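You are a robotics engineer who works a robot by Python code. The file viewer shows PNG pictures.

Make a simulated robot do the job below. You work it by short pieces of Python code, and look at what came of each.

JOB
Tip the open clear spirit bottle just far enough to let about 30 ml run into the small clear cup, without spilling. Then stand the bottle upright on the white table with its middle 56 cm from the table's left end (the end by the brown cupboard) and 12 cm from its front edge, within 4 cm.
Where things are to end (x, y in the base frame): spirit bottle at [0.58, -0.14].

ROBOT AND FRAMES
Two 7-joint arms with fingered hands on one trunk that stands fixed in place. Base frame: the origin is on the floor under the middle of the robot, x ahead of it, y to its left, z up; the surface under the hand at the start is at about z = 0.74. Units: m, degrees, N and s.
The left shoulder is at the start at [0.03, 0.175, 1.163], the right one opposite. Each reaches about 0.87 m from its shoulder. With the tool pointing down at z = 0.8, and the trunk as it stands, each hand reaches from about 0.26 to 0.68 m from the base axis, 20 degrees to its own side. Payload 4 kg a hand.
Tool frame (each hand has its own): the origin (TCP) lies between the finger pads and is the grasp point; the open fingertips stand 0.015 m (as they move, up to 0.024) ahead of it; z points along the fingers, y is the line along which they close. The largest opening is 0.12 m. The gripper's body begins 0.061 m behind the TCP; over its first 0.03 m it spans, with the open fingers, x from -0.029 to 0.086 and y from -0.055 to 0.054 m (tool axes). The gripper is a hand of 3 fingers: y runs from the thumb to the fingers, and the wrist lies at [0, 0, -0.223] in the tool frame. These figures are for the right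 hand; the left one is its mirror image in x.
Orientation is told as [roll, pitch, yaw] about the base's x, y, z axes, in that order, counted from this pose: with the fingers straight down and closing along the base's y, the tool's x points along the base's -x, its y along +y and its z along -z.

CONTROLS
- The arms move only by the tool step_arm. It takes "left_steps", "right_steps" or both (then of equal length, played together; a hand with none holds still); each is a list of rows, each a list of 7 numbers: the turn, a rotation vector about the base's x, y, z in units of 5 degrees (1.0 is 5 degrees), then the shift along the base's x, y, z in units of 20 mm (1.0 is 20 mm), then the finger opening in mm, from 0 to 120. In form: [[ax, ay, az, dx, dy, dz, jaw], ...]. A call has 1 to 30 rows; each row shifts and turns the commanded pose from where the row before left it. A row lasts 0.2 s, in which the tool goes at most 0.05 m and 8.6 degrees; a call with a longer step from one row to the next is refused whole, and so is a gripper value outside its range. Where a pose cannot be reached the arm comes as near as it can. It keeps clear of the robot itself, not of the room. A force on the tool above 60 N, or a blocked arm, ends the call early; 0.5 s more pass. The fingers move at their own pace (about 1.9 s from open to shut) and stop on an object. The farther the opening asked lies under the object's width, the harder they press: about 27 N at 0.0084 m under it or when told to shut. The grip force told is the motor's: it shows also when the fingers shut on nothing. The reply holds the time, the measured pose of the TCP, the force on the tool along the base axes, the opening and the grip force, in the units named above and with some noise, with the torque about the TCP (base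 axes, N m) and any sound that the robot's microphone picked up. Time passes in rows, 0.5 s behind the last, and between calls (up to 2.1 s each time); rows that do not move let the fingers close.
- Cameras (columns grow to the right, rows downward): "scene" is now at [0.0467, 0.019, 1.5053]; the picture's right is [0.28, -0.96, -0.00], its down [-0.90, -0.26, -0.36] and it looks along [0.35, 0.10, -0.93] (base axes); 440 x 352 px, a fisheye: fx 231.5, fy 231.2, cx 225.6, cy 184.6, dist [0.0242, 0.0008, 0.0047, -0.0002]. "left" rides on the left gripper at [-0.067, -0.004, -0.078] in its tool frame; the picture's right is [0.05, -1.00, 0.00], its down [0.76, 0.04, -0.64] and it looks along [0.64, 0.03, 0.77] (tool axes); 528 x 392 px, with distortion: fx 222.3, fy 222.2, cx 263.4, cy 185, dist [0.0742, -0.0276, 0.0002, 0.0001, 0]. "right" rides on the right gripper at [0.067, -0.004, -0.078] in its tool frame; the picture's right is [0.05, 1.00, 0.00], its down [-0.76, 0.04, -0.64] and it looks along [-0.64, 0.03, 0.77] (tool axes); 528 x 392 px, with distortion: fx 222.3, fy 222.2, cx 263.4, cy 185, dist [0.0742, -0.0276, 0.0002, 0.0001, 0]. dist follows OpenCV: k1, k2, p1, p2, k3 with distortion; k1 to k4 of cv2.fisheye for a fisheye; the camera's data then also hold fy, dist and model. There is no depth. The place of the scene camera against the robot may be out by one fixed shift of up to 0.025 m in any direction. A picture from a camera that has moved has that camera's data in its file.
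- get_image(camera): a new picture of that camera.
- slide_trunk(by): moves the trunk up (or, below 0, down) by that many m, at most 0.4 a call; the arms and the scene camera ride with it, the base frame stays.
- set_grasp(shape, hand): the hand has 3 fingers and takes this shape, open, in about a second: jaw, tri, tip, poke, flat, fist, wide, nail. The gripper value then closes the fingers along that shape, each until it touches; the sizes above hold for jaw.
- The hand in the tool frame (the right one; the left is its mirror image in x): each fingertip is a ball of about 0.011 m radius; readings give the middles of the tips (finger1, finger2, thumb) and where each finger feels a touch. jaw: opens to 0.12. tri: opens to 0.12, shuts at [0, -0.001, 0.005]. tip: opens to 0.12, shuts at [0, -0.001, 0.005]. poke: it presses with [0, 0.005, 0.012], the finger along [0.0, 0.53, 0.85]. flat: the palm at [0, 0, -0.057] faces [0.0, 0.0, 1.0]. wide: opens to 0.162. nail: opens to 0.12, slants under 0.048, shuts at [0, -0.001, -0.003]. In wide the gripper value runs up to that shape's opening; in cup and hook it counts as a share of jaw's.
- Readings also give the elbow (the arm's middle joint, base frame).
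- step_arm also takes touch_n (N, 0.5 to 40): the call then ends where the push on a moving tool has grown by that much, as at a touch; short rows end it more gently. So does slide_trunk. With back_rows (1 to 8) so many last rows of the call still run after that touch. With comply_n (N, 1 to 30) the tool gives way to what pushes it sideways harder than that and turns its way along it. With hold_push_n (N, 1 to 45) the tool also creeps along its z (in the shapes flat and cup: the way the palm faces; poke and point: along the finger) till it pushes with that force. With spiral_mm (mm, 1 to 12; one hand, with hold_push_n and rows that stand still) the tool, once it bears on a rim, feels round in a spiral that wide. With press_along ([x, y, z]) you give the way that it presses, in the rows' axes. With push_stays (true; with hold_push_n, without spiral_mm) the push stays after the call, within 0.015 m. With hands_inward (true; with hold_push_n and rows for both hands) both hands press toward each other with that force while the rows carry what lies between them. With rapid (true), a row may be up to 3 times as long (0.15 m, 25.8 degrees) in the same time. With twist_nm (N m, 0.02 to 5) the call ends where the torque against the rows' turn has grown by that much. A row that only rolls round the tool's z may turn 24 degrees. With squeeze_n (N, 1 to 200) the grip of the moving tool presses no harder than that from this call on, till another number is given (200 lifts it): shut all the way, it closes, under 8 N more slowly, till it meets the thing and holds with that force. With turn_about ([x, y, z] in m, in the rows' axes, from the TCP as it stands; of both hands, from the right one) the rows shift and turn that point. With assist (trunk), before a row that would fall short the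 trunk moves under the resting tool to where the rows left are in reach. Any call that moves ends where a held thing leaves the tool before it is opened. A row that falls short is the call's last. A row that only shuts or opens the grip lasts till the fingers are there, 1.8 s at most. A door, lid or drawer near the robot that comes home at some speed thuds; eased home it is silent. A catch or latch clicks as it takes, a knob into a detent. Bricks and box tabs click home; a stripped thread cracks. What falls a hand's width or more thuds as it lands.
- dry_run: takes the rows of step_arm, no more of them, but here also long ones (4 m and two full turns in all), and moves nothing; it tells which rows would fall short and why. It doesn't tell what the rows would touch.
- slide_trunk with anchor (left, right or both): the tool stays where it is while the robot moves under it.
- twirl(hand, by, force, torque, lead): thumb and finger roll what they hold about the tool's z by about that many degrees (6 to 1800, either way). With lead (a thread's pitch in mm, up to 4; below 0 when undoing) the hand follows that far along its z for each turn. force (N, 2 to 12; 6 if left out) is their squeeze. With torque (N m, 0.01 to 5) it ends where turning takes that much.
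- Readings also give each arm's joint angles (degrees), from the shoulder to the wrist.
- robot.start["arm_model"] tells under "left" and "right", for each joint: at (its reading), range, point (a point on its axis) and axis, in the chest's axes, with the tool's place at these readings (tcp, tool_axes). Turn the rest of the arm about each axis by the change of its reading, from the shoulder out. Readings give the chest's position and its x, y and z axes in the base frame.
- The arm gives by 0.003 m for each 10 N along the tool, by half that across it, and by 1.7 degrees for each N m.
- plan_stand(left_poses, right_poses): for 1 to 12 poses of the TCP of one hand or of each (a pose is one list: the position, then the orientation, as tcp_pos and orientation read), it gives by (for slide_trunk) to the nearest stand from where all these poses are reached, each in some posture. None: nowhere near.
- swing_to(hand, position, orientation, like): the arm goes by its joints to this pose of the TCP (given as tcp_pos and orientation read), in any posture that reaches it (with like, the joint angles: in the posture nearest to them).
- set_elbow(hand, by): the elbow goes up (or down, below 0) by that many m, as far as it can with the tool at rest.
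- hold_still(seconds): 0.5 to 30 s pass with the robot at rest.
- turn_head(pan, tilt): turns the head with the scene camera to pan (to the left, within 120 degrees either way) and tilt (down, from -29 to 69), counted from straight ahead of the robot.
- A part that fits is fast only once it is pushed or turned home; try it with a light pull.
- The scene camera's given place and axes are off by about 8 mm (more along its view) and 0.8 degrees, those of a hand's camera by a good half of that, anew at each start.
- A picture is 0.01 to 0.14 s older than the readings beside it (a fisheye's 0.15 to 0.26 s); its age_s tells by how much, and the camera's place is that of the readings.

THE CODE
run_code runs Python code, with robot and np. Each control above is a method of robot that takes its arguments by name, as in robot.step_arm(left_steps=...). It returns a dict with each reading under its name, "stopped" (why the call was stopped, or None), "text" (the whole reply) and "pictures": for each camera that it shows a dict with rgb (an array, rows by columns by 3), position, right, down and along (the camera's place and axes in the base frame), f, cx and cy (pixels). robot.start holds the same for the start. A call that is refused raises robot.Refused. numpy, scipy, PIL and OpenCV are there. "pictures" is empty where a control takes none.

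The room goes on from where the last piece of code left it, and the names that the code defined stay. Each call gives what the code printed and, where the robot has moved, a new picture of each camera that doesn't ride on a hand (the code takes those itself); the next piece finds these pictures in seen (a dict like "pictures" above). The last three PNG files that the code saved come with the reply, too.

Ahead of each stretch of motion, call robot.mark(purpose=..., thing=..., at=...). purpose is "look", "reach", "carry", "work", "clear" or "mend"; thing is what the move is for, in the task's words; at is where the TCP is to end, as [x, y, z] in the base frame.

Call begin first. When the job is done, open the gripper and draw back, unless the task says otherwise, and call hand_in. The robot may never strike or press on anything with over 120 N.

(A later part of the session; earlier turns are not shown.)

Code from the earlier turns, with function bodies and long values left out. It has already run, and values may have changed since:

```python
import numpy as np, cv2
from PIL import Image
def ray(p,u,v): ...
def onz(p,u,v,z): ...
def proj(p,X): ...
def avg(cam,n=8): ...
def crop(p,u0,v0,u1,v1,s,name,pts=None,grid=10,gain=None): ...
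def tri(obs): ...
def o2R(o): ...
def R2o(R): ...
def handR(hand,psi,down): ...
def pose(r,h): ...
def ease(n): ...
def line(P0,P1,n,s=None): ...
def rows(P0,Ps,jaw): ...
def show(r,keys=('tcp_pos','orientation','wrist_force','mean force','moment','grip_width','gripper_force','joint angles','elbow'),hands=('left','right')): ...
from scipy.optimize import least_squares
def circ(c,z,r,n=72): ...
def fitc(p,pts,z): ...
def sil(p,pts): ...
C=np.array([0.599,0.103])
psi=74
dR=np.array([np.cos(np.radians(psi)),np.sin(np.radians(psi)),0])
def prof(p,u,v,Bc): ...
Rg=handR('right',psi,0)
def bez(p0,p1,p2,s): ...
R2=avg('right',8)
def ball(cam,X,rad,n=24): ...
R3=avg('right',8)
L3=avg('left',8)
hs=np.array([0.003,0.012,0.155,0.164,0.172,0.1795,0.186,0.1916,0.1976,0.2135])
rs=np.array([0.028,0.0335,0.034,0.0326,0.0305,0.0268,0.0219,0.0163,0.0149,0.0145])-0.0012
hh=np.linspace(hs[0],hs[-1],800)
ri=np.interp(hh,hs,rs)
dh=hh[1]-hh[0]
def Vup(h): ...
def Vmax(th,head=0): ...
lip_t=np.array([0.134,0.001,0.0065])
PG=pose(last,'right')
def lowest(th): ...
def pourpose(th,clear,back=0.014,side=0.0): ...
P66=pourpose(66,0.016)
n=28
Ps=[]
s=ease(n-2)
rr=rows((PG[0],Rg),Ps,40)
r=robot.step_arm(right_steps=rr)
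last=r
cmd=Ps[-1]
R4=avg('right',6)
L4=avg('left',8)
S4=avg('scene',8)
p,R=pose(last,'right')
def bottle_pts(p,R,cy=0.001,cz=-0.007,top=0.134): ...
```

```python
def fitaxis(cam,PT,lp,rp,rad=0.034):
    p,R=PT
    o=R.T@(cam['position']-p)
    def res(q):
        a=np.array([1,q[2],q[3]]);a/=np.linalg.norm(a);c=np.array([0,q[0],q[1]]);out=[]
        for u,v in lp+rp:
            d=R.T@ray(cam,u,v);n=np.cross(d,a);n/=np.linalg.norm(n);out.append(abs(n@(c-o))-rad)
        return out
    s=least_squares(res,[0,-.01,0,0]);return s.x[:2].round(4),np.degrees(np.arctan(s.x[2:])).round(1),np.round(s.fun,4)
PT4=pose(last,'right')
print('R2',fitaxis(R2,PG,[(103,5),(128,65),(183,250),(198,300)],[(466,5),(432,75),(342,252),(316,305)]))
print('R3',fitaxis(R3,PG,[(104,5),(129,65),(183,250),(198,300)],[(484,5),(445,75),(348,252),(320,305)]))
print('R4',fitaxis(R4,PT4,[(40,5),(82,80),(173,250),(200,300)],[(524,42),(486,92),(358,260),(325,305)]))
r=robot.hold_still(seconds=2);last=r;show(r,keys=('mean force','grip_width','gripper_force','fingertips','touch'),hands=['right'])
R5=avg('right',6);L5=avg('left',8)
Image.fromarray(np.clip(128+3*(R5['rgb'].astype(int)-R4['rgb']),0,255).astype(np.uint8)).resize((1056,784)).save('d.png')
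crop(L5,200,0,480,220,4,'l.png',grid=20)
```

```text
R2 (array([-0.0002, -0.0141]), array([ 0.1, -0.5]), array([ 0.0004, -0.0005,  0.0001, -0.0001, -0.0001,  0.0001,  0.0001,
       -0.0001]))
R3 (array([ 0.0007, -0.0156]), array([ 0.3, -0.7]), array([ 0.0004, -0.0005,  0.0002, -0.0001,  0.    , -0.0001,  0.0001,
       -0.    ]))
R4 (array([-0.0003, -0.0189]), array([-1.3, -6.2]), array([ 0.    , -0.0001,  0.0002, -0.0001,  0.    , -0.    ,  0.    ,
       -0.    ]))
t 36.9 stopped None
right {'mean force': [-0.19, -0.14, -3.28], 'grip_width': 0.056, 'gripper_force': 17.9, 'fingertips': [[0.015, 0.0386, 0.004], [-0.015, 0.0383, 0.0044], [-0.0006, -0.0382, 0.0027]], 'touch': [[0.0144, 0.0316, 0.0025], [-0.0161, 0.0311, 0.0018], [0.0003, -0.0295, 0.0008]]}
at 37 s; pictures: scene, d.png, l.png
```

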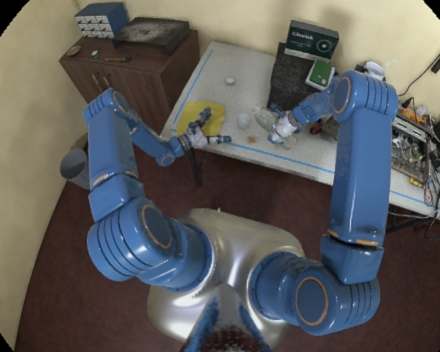

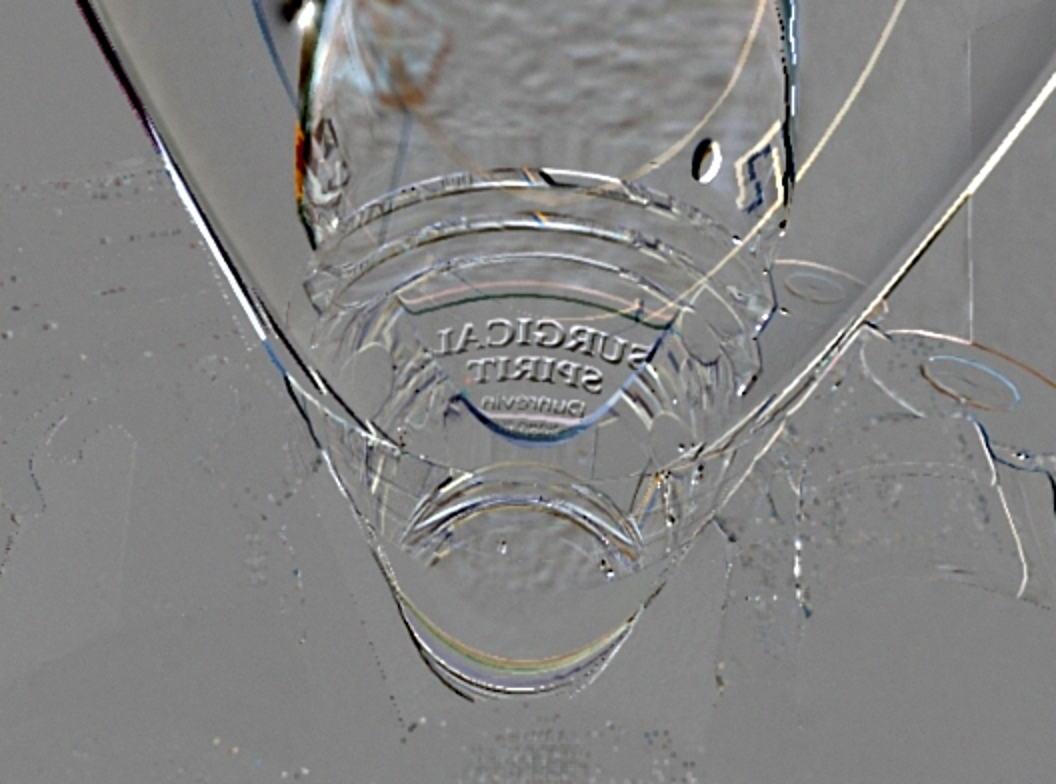

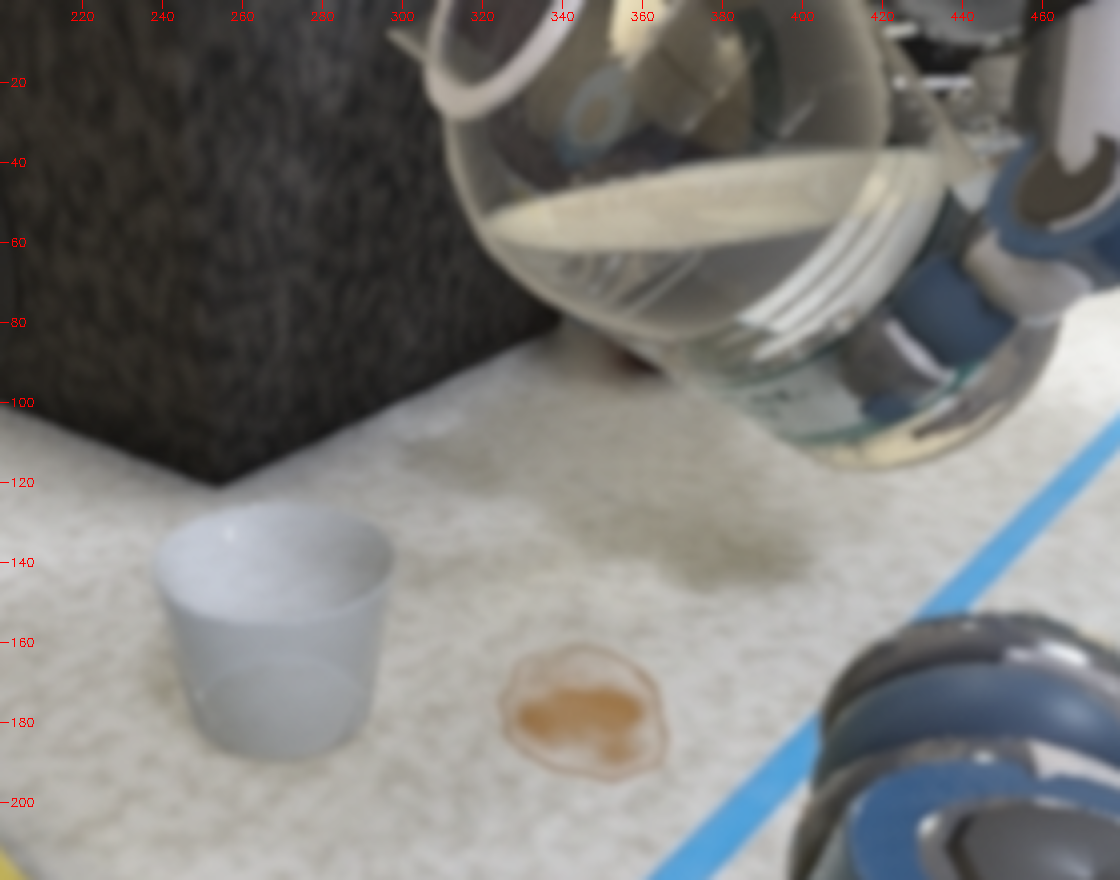

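```python
L5=avg('left',16);S5=avg('scene',12)
p,R=pose(last,'right')
def bframe(p,R,q):
    # q: cy,cz,ay(deg),az(deg),ring x
    a=np.array([1,np.tan(np.radians(q[2])),np.tan(np.radians(q[3]))]);a/=np.linalg.norm(a)
    c=np.array([0,q[0],q[1]])+a*(q[4]-0.1945)
    return R@c+p,R@a   # base centre, axis
def ring(b,a,h,r_,n=36):
    e1=np.cross(a,[0,0,1.]);e1/=np.linalg.norm(e1);e2=np.cross(e1,a)
    t=np.linspace(0,2*np.pi,n,endpoint=False)[:,None];return b+a*h+r_*(np.cos(t)*e1+np.sin(t)*e2)
def level(b,a,V):
    th=np.arccos(a[2])
    def vol(z):
        aa=np.clip((z-b[2]-hh*np.cos(th))/np.sin(th)/ri,-1,1)
        return (ri**2*(np.pi-np.arccos(aa)+aa*np.sqrt(1-aa*aa))*dh).sum()*1e6
    from scipy.optimize import brentq
    z=brentq(lambda z:vol(z)-V,b[2]-.05,b[2]+.25)
    e1=np.cross(a,[0,0,1.]);e1/=np.linalg.norm(e1);e2=np.cross(e1,a)
    w=(z-b[2]-hh*np.cos(th))/np.sin(th);m=np.abs(w)<ri
    s_=np.sqrt(ri[m]**2-w[m]**2)[:,None];c=b+hh[m][:,None]*a+w[m][:,None]*e2
    return z,np.vstack([(c+s_*e1)[::8],(c-s_*e1)[::8]])
def lipof(b,a):
    e1=np.cross(a,[0,0,1.]);e1/=np.linalg.norm(e1);e2=np.cross(e1,a);return b+a*.2135-.0138*e2
def model_pts(b,a,V=373):
    return np.vstack([ring(b,a,.2135,.0147),ring(b,a,.1945,.0187),ring(b,a,.164,.0326),ring(b,a,.006,.033),level(b,a,V)[1]])
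q=[0,-0.013,-1.2,-5.4,0.115]
b,a=bframe(p,R,q);print(np.degrees(np.arccos(a[2])),lipof(b,a),level(b,a,373)[0])
crop(L5,280,0,480,130,6,'l.png',grid=10,pts=proj(L5,model_pts(b,a)))
crop(L5,285,0,355,50,14,'l2.png',grid=5,gain=(0,170))
crop(S5,228,92,288,137,16,'s.png',grid=5,gain=(70,190))
print(proj(S5,[b+a*.1945]),proj(S5,[[*C,.742],[*C,.787]]))
```

```text
60.60053658111236 [0.5903705  0.08299442 0.88213312] 0.8467928680841723
[[256.87881748 107.29258534]] [[243.32602725 125.01926158]
 [244.08168486 118.26311888]]
at 37 s; pictures: l.png, l2.png, s.png
```

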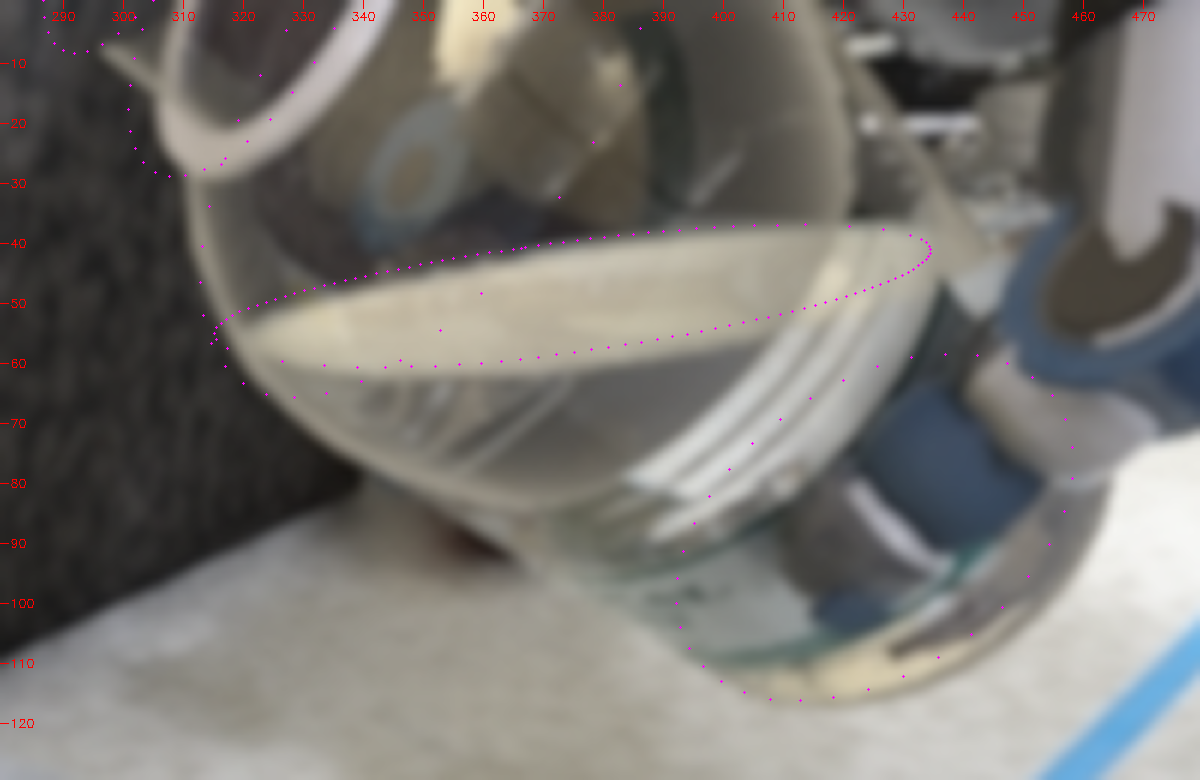

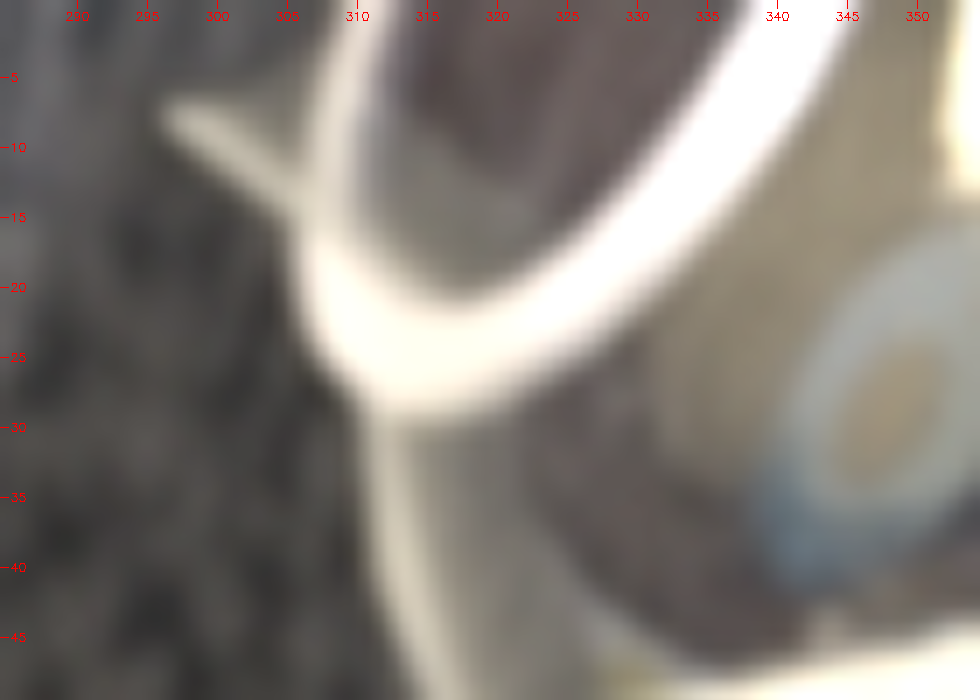

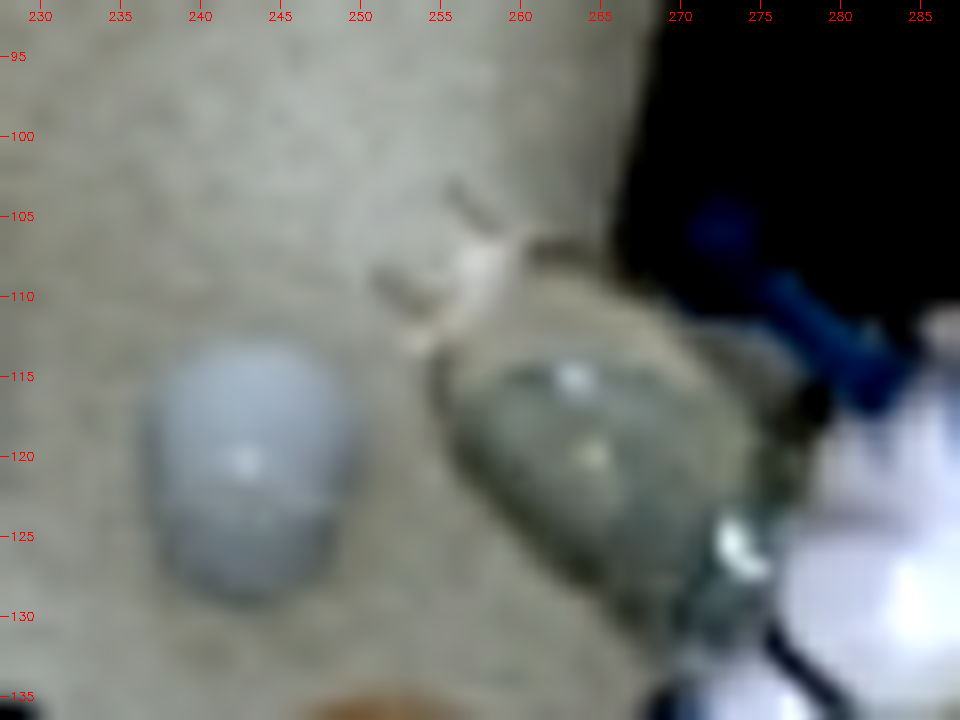

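```python
lip_est=np.array([0.5845,0.081,0.882])
lip_t=R.T@(lip_est-p);print(lip_t)
def smooth(n):
    t=np.arange(1,n+1)/n; return 0.5-0.5*np.cos(np.pi*t)
def lippath(cmd,th0,th1,lip1,n,s=None):
    # commanded poses turning about the lip; offset between commanded and measured is kept
    lip0=cmd[0]+cmd[1]@lip_t;out=[]
    for t in (smooth(n) if s is None else s):
        Rn=handR('right',psi,th0+(th1-th0)*t);out.append((lip0+(lip1-lip0)*t-Rn@lip_t,Rn))
    return out
off=cmd[0]-p;print(off)
lipT=np.array([*(C-0.007*dR[:2]),0.834])
Ps=lippath(cmd,66,79.4,lipT,11)
for P in Ps[::2]:
    b,a=bframe(P[0],P[1],q);print(P[0].round(4),ring(b,a,0.003,.033)[:,2].min().round(4))
robot.mark(purpose='work',thing='spirit bottle (pour into the small clear cup)',at=[float(x) for x in Ps[-1][0]])
r=robot.step_arm(right_steps=rows(cmd,Ps,40));last=r;cmd=Ps[-1];th=79.4
show(r,keys=('tcp_pos','orientation','wrist_force','grip_width','gripper_force','fingertips','touch'),hands=['right'])
R6=avg('right',6);L6=avg('left',12);S6=avg('scene',10)
p,R=pose(last,'right');b,a=bframe(p,R,q)
lip=p+R@lip_t;print(lip,proj(L6,[lip]),proj(S6,[lip]))
crop(R6,0,0,528,392,2,'r.png',grid=40)
crop(L6,220,0,480,200,5,'l.png',grid=10,pts=proj(L6,np.vstack([model_pts(b,a),lip])))
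crop(S6,228,92,288,137,16,'s.png',grid=5,gain=(70,190))
```

```text
[ 0.13138939 -0.00798037 -0.01315875]
[-0.00079108  0.00100366 -0.0008886 ]
[ 0.5599 -0.0304  0.8152] 0.761
[ 0.5613 -0.0304  0.8122] 0.76
[ 0.5638 -0.03    0.8072] 0.7587
[ 0.5667 -0.0292  0.8021] 0.7576
[ 0.5689 -0.0282  0.7983] 0.757
[ 0.5698 -0.0277  0.7969] 0.7569
t 40.0 stopped None
right {'tcp_pos': [0.5704, -0.029, 0.7982], 'orientation': [-0.2, 10.7, -106.1], 'wrist_force': [0.0, -0.7, -2.9], 'grip_width': 0.0553, 'gripper_force': 17.7, 'fingertips': [[0.015, 0.0386, 0.004], [-0.015, 0.0383, 0.0044], [-0.0006, -0.0382, 0.0027]], 'touch': [[0.0145, 0.0307, 0.0027], [-0.0151, 0.0307, 0.0012], [0.0002, -0.0296, 0.0014]]}
[0.59790054 0.09488934 0.83555187] [[273.8382476   82.03492896]] [[247.02617707 111.05981496]]
at 41 s; pictures: scene, r.png, l.png, s.png
```

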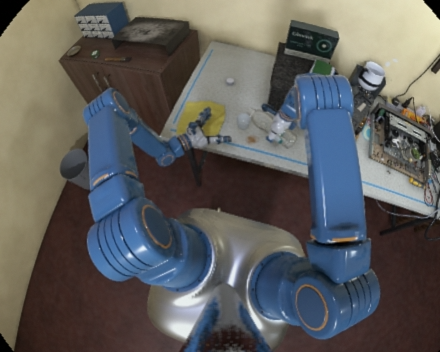

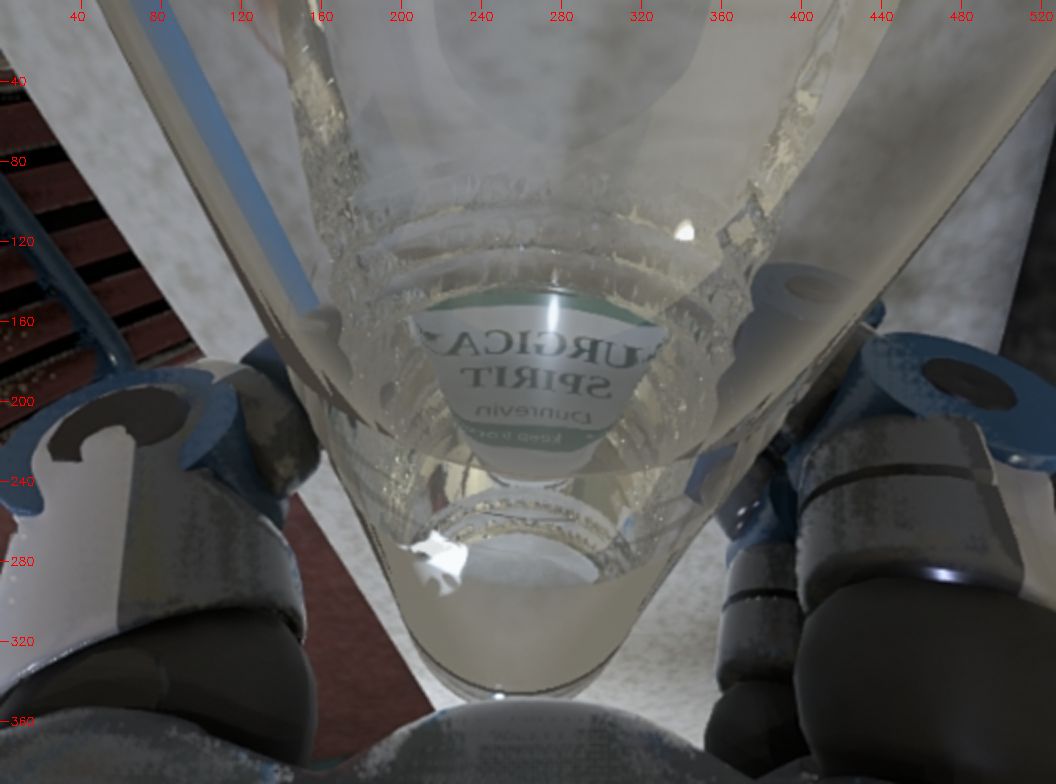

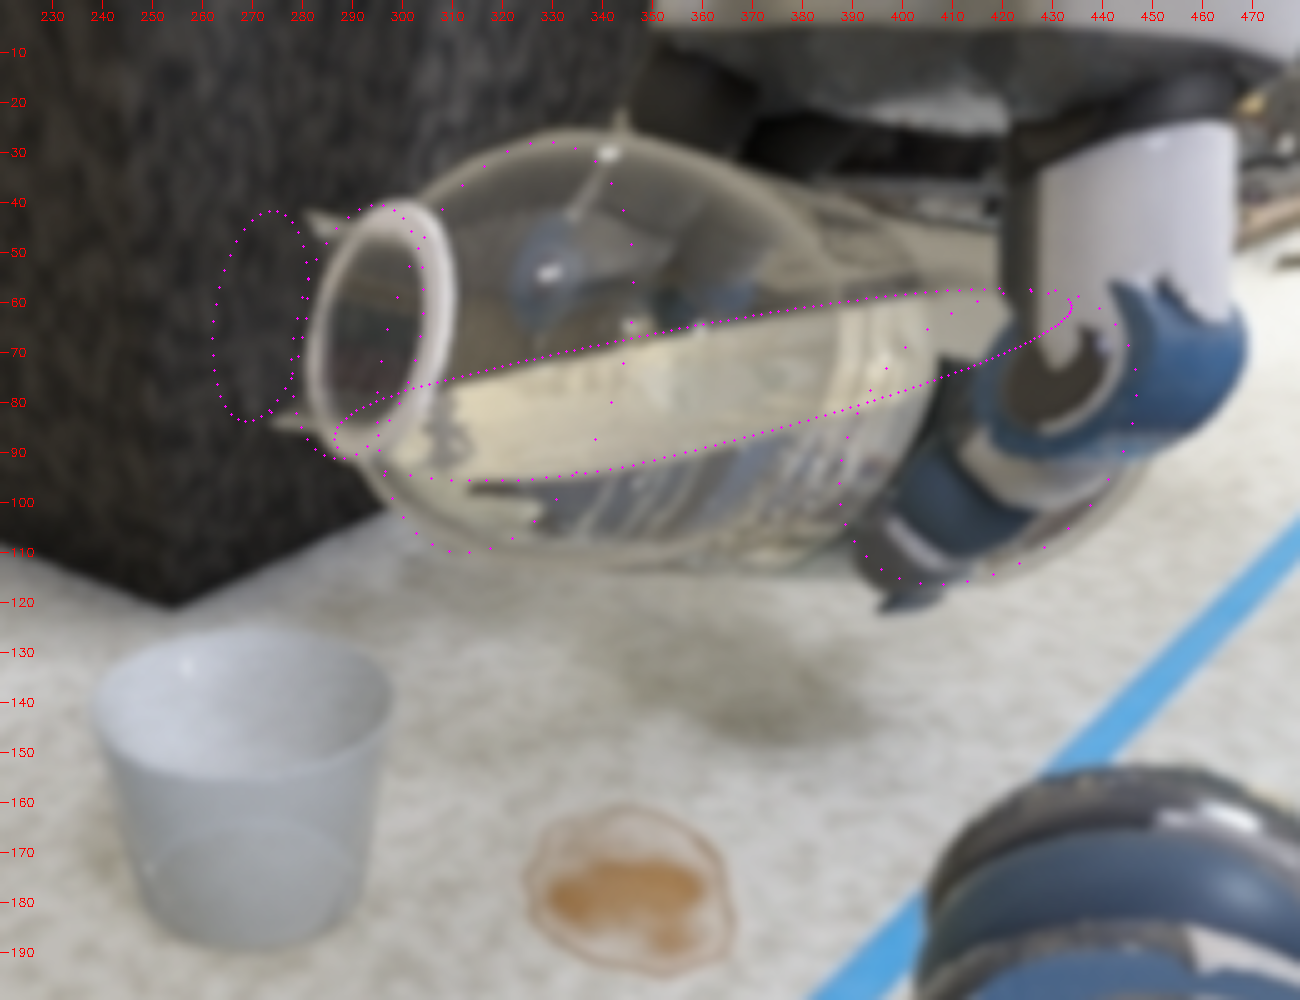

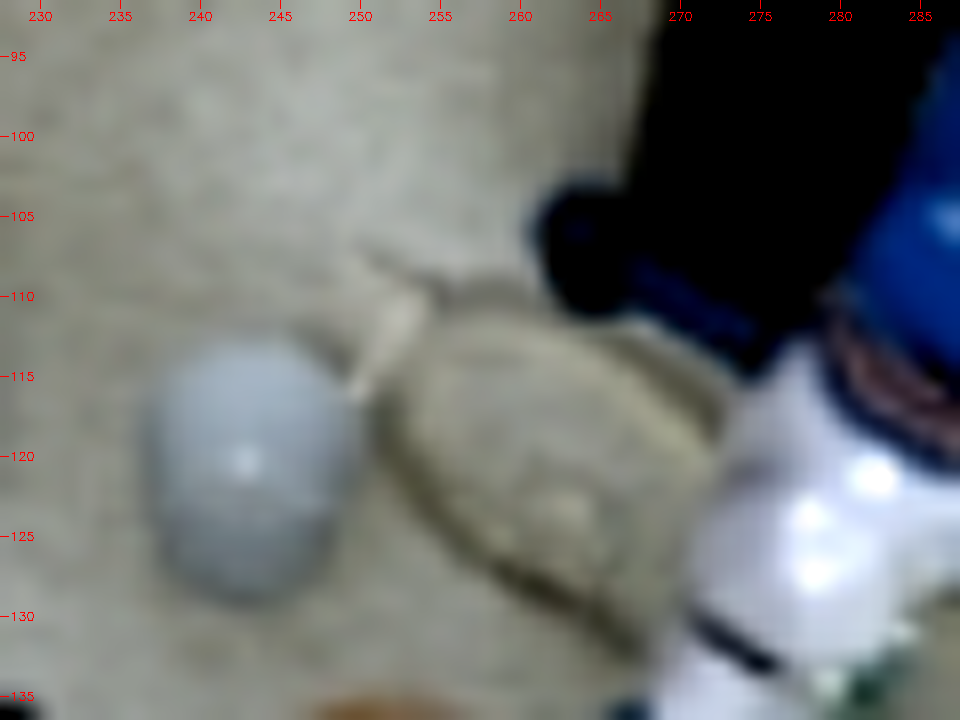

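```python
lipT=np.array([*(C-0.006*dR[:2]+[0.001,0]),0.821])
Ps=lippath(cmd,th,83.4,lipT,9)
for P in Ps[::2]:
    b,a=bframe(P[0],P[1],q);print(P[0].round(4),ring(b,a,0.003,.033)[:,2].min().round(4))
r=robot.step_arm(right_steps=rows(cmd,Ps,40));last=r;cmd=Ps[-1];th=83.4
show(r,keys=('tcp_pos','orientation','wrist_force','grip_width','gripper_force'),hands=['right'])
La=avg('left',1)
r=robot.hold_still(seconds=4);last=r;show(r,keys=('mean force',),hands=['right'])
L7=avg('left',12)
p,R=pose(last,'right');b,a=bframe(p,R,q)
lip=p+R@lip_t;print(lip,proj(L7,[lip]))
crop(La,220,40,400,200,6,'la.png',grid=10)
crop(L7,220,40,400,200,6,'l.png',grid=10,pts=proj(L7,np.vstack([level(b,a,373)[1],lip])))
```

```text
[ 0.5698 -0.0278  0.7968] 0.7569
[ 0.57   -0.0281  0.7959] 0.757
[ 0.5702 -0.0285  0.7945] 0.7572
[ 0.5704 -0.0289  0.7933] 0.7575
[ 0.5705 -0.029   0.7928] 0.7576
t 42.5 stopped None
right {'tcp_pos': [0.5691, -0.0294, 0.7936], 'orientation': [-0.2, 6.8, -106.0], 'wrist_force': [-0.8, 0.0, -3.5], 'grip_width': 0.0553, 'gripper_force': 18.2}
t 47.1 stopped None
right {'mean force': [-0.02, 0.0, -3.18]}
[0.59700368 0.09669729 0.82225079] [[273.33928168  99.31540497]]
at 47 s; pictures: scene, la.png, l.png
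```

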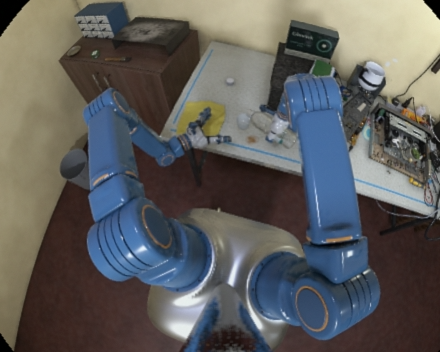

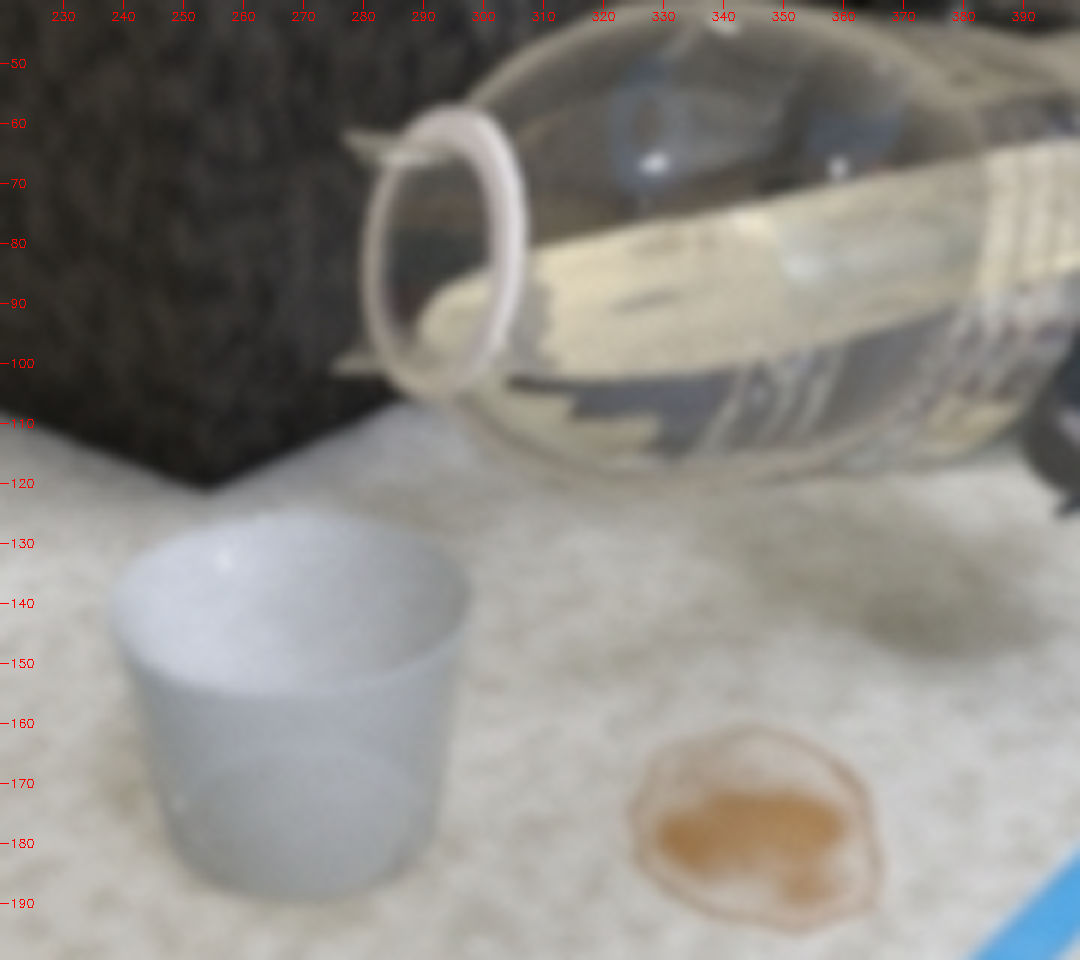

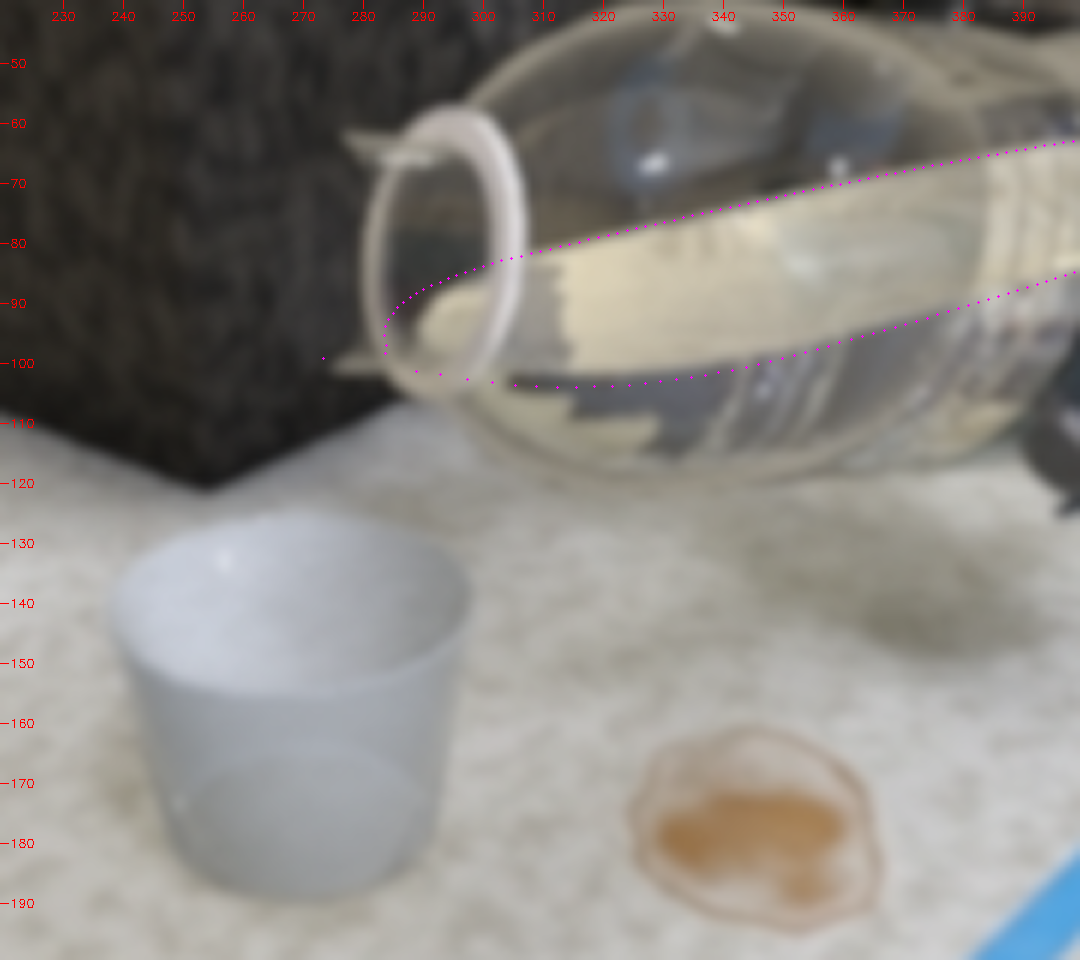

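```python
base=L7['rgb'].astype(float)
def change(im):
    im=im.astype(float);g=im[195:230,230:300].mean()/base[195:230,230:300].mean()
    d=cv2.GaussianBlur((im/g-base).mean(2),(0,0),1.0)
    return round(float(np.abs(d[106:116,252:272]).max()),1),round(float(np.abs(d[135:188,250:290]).max()),1),round(float(np.abs(d[165:188,252:288]).mean()),1)
frames=[]
def tip(dth,n=2,dz=0.0):
    global cmd,th,last,lipT
    lipT=lipT+[0,0,dz]
    Ps=lippath(cmd,th,th+dth,lipT,n,s=np.arange(1,n+1)/n)
    last=robot.step_arm(right_steps=rows(cmd,Ps,40));cmd=Ps[-1];th+=dth
    return last
def snap():
    r=robot.get_image(camera='left');im=r['pictures']['left']['rgb'];frames.append((round(th,1),r.get('clock'),im));return im
def montage(fr,name,box=(232,55,322,195),s=4,cols=4):
    t=[]
    for a_,c_,im in fr:
        x=cv2.resize(im[box[1]:box[3],box[0]:box[2]],None,fx=s,fy=s,interpolation=cv2.INTER_CUBIC).copy();cv2.putText(x,f'{a_} {c_}',(5,15),0,.5,(255,255,0),1);t.append(x)
    while len(t)%cols:t.append(t[0]*0)
    Image.fromarray(np.vstack([np.hstack(t[i:i+cols]) for i in range(0,len(t),cols)])).save(name)
print(change(snap()))
for d,n in [(1.2,4),(.6,3),(.5,3),(.5,3),(.5,3)]:
    r=tip(d,n,dz=-0.0006);c=change(snap());print(round(th,1),r['clock'],r['right_orientation'],c)
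    if c[0]>18 or c[1]>18 or c[2]>5: break
snap()
montage(frames[-8:],'m.png')
```

```text
(1.0, 0.9, 0.2)
84.6 48.2 [-0.1, 5.3, -106.0] (1.3, 1.5, 0.4)
85.2 49.9 [-0.3, 4.7, -106.0] (13.3, 5.0, 1.0)
85.7 51.5 [-0.1, 4.3, -106.0] (58.4, 6.3, 1.0)
at 52 s; pictures: scene, m.png
```

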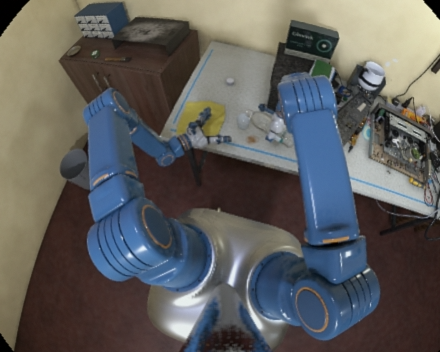

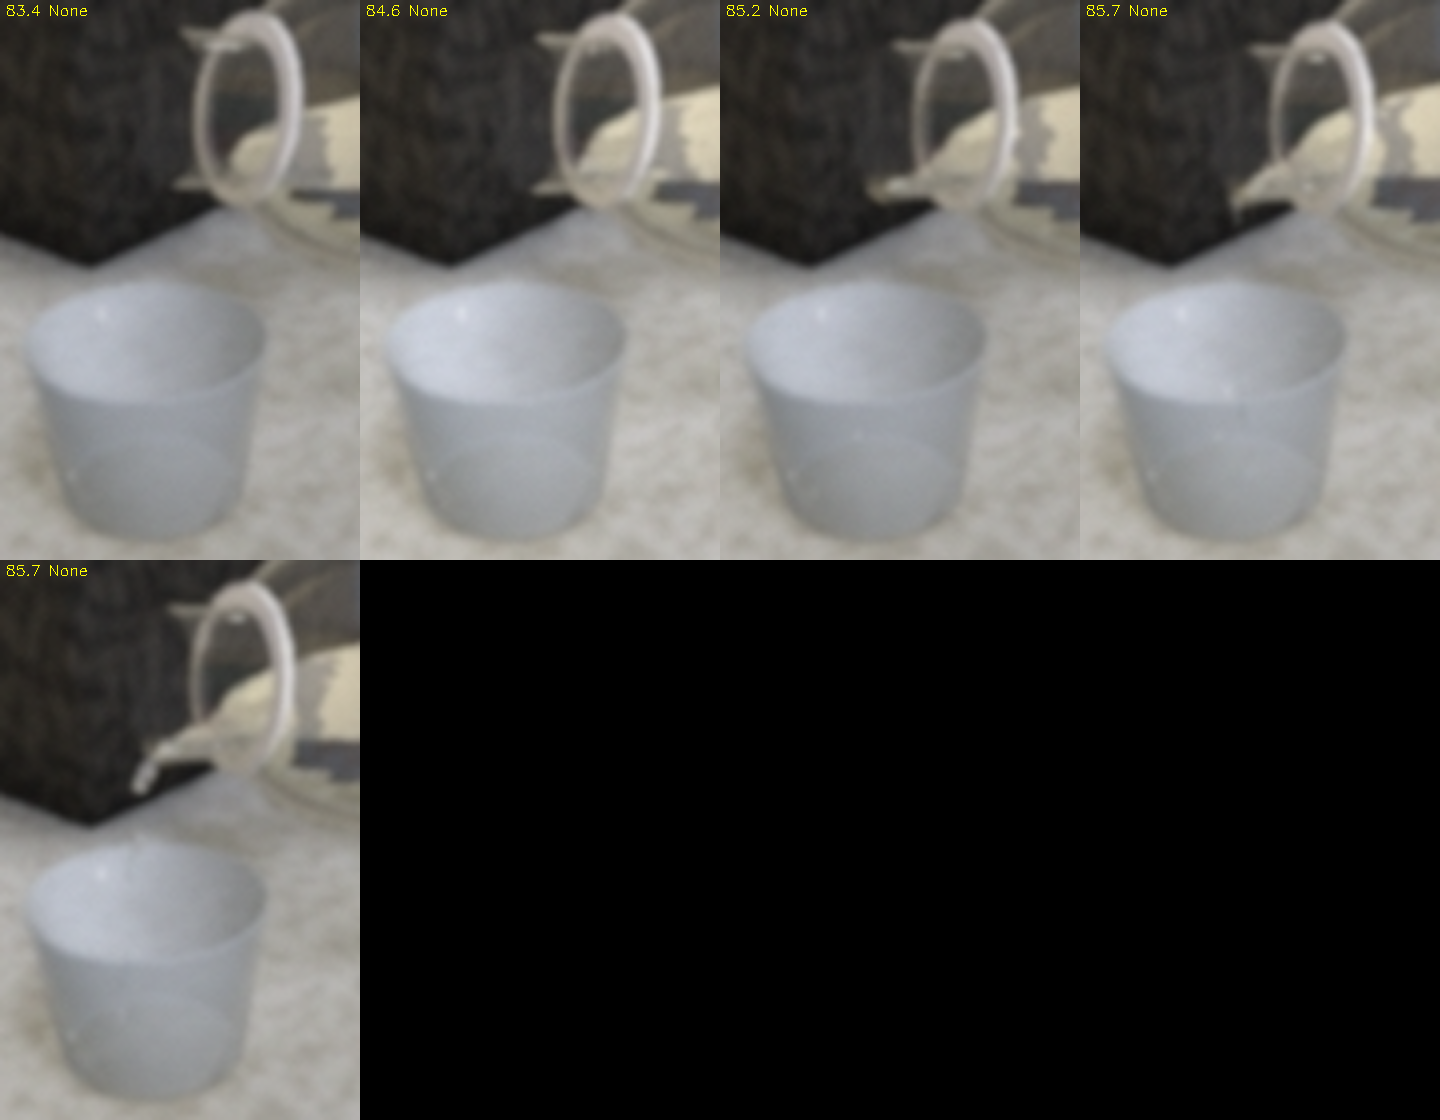

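```python
def cupview(ims,name,levels=True,s=10):
    im=np.mean([i.astype(float) for i in ims],0)
    g=im[195:230,230:300].mean()/base[195:230,230:300].mean()
    d=(im/g-base)
    box=(232,95,304,195)
    A=np.clip((im/g-115)*255/100,0,255)[box[1]:box[3],box[0]:box[2]]
    D=np.clip(128+12*d,0,255)[box[1]:box[3],box[0]:box[2]]
    out=[]
    for X in (A,D):
        x=cv2.resize(X.astype(np.uint8),None,fx=s,fy=s,interpolation=cv2.INTER_CUBIC).copy()
        for v in range(100,195,5): cv2.putText(x,str(v),(2,int((v-box[1]+.5)*s)+4),0,.4,(255,0,0),1)
        out.append(x)
    Image.fromarray(np.hstack(out)).save(name)
ims=[snap() for i in range(3)]
cupview(ims,'c.png')
montage(frames[-3:],'m.png',cols=3)
# cup volume table and where its level would show
hc=np.linspace(0,.043,200);rc=0.024+(0.029-0.024)*hc/.043;Vc=np.cumsum(np.pi*rc**2)*(hc[1])*1e6
for V in [0,10,20,25,30,35,40]:
    h=np.interp(V,Vc,hc);pp=proj(L7,circ(C,.744+h,np.interp(h,hc,rc)));print(V,round(h,4),pp[:,1].min().round(1),pp[:,1].max().round(1))
```

```text
0 0.0 161.2 187.8
10 0.0052 157.2 184.2
20 0.0103 153.1 180.6
25 0.0128 151.1 178.8
30 0.0152 149.1 177.0
35 0.0176 147.2 175.2
40 0.0199 145.3 173.5
at 56 s; pictures: c.png, m.png
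```

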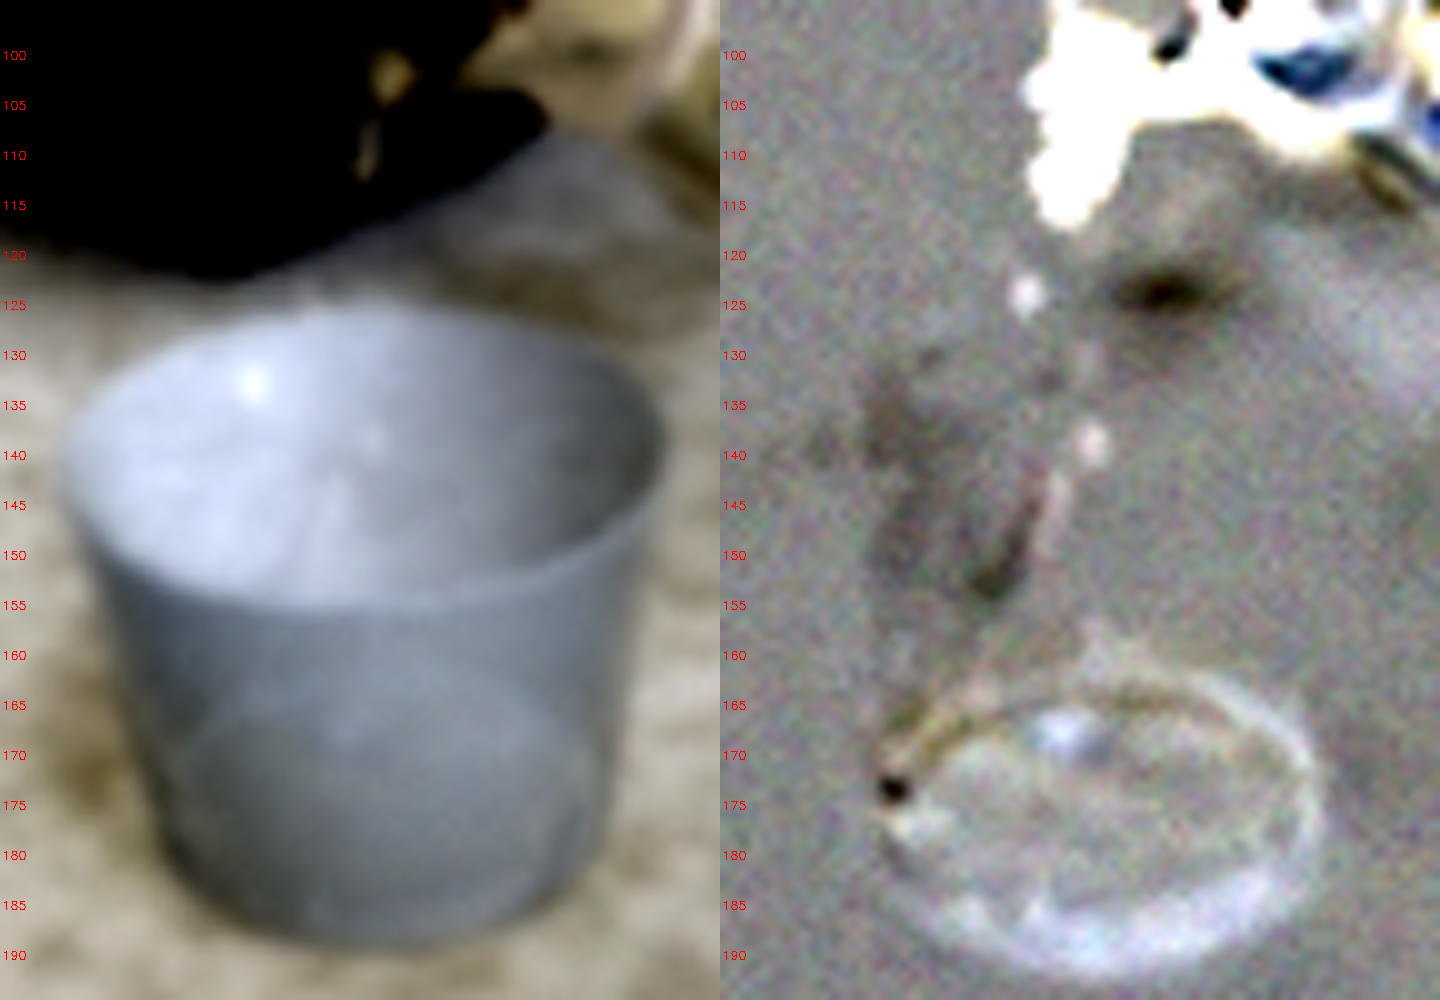

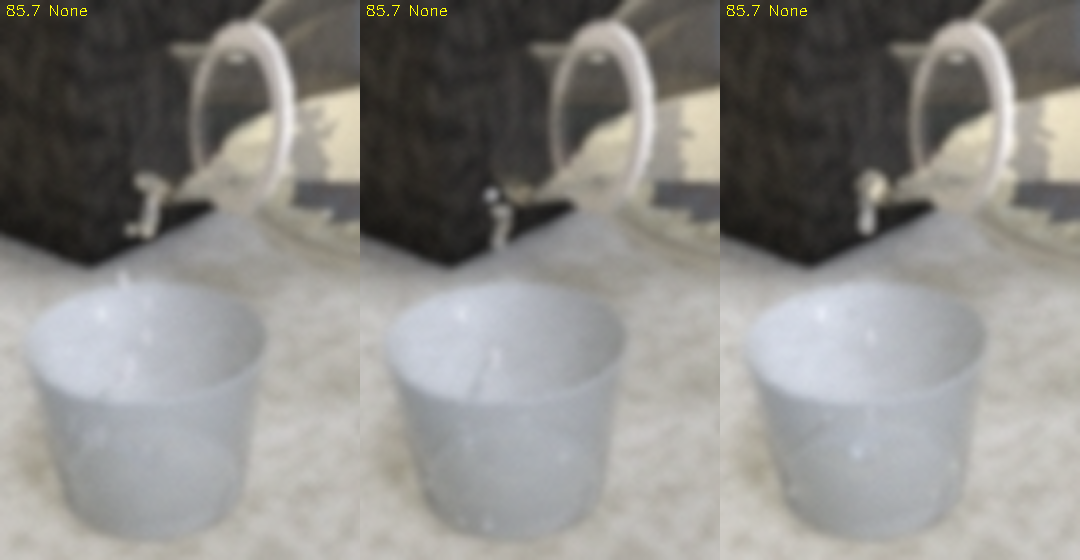

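```python
ims=[snap() for i in range(2)]
cupview(ims,'c.png')
montage(frames[-2:],'m.png',cols=2,s=6)
```

```text
at 58 s; pictures: c.png, m.png
```

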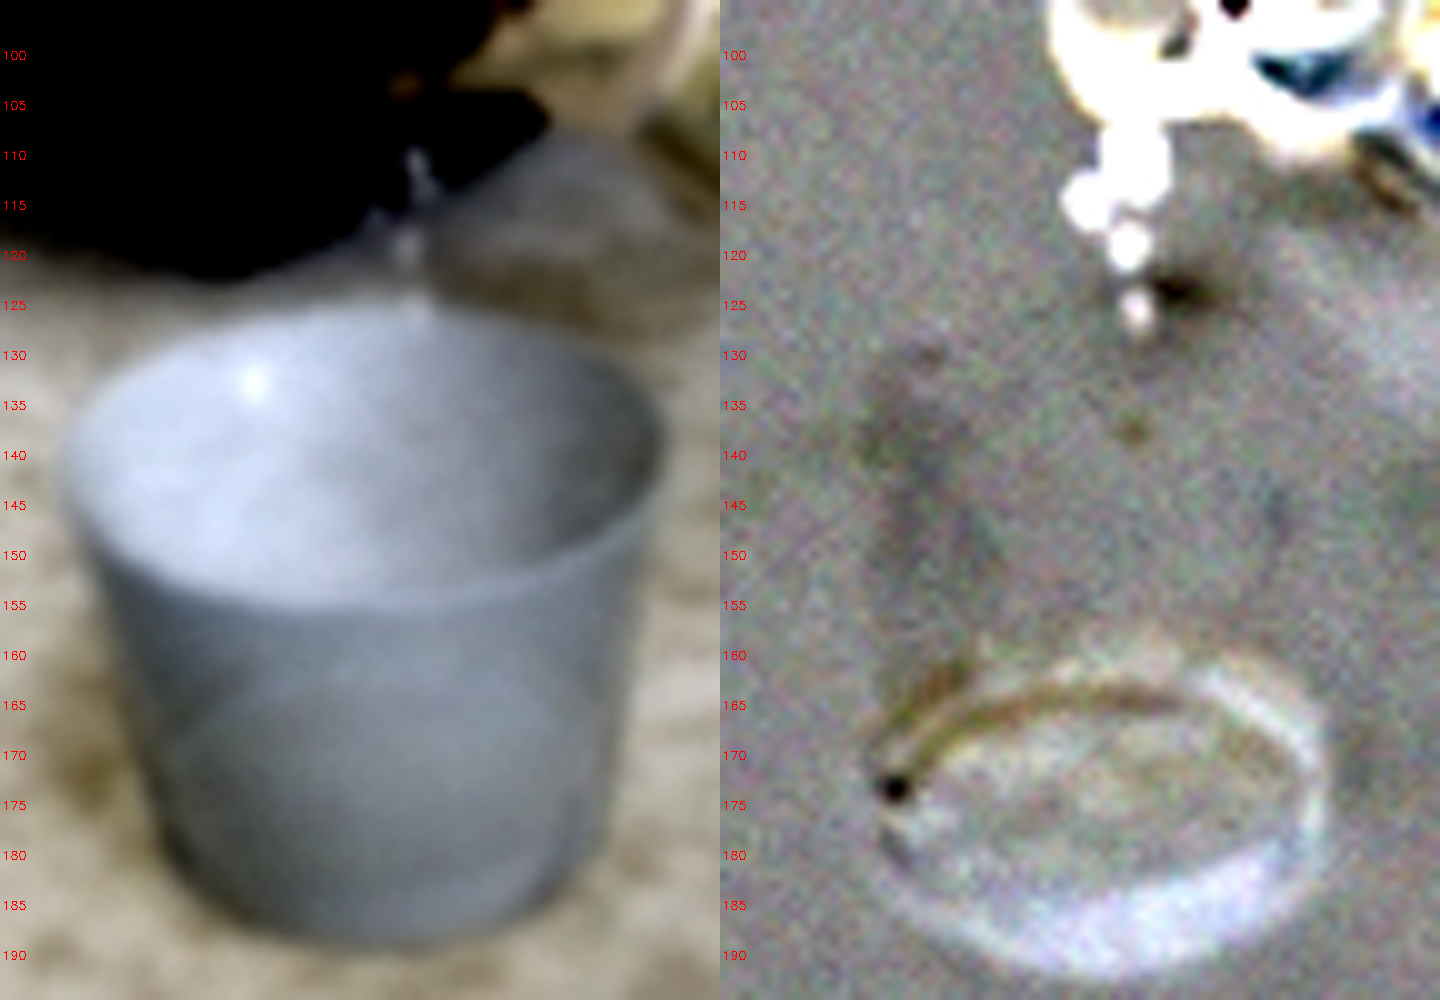

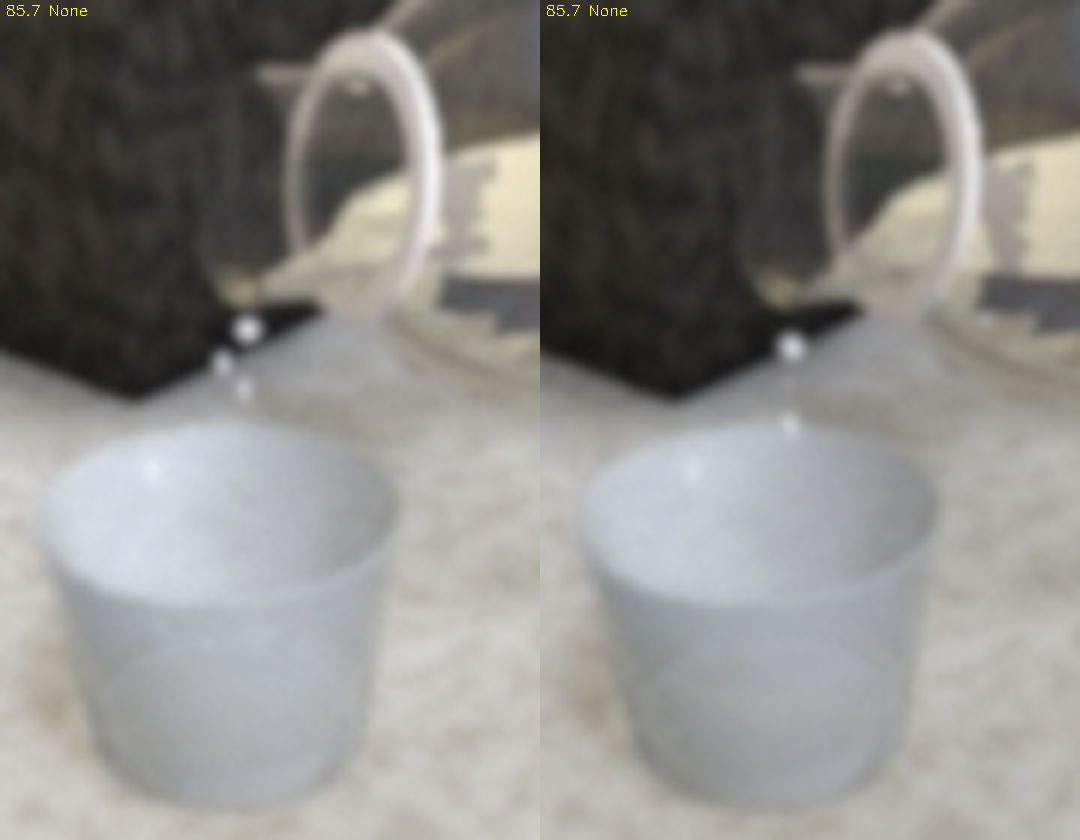

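```python
r=tip(0.5,3,dz=-0.0003);print(r['clock'],r['right_orientation'])
ims=[snap() for i in range(4)]
cupview(ims[-2:],'c.png')
montage(frames[-4:],'m.png',cols=4,s=4)
```

```text
61.7 [-0.2, 3.6, -106.0]
at 63 s; pictures: scene, c.png, m.png
```

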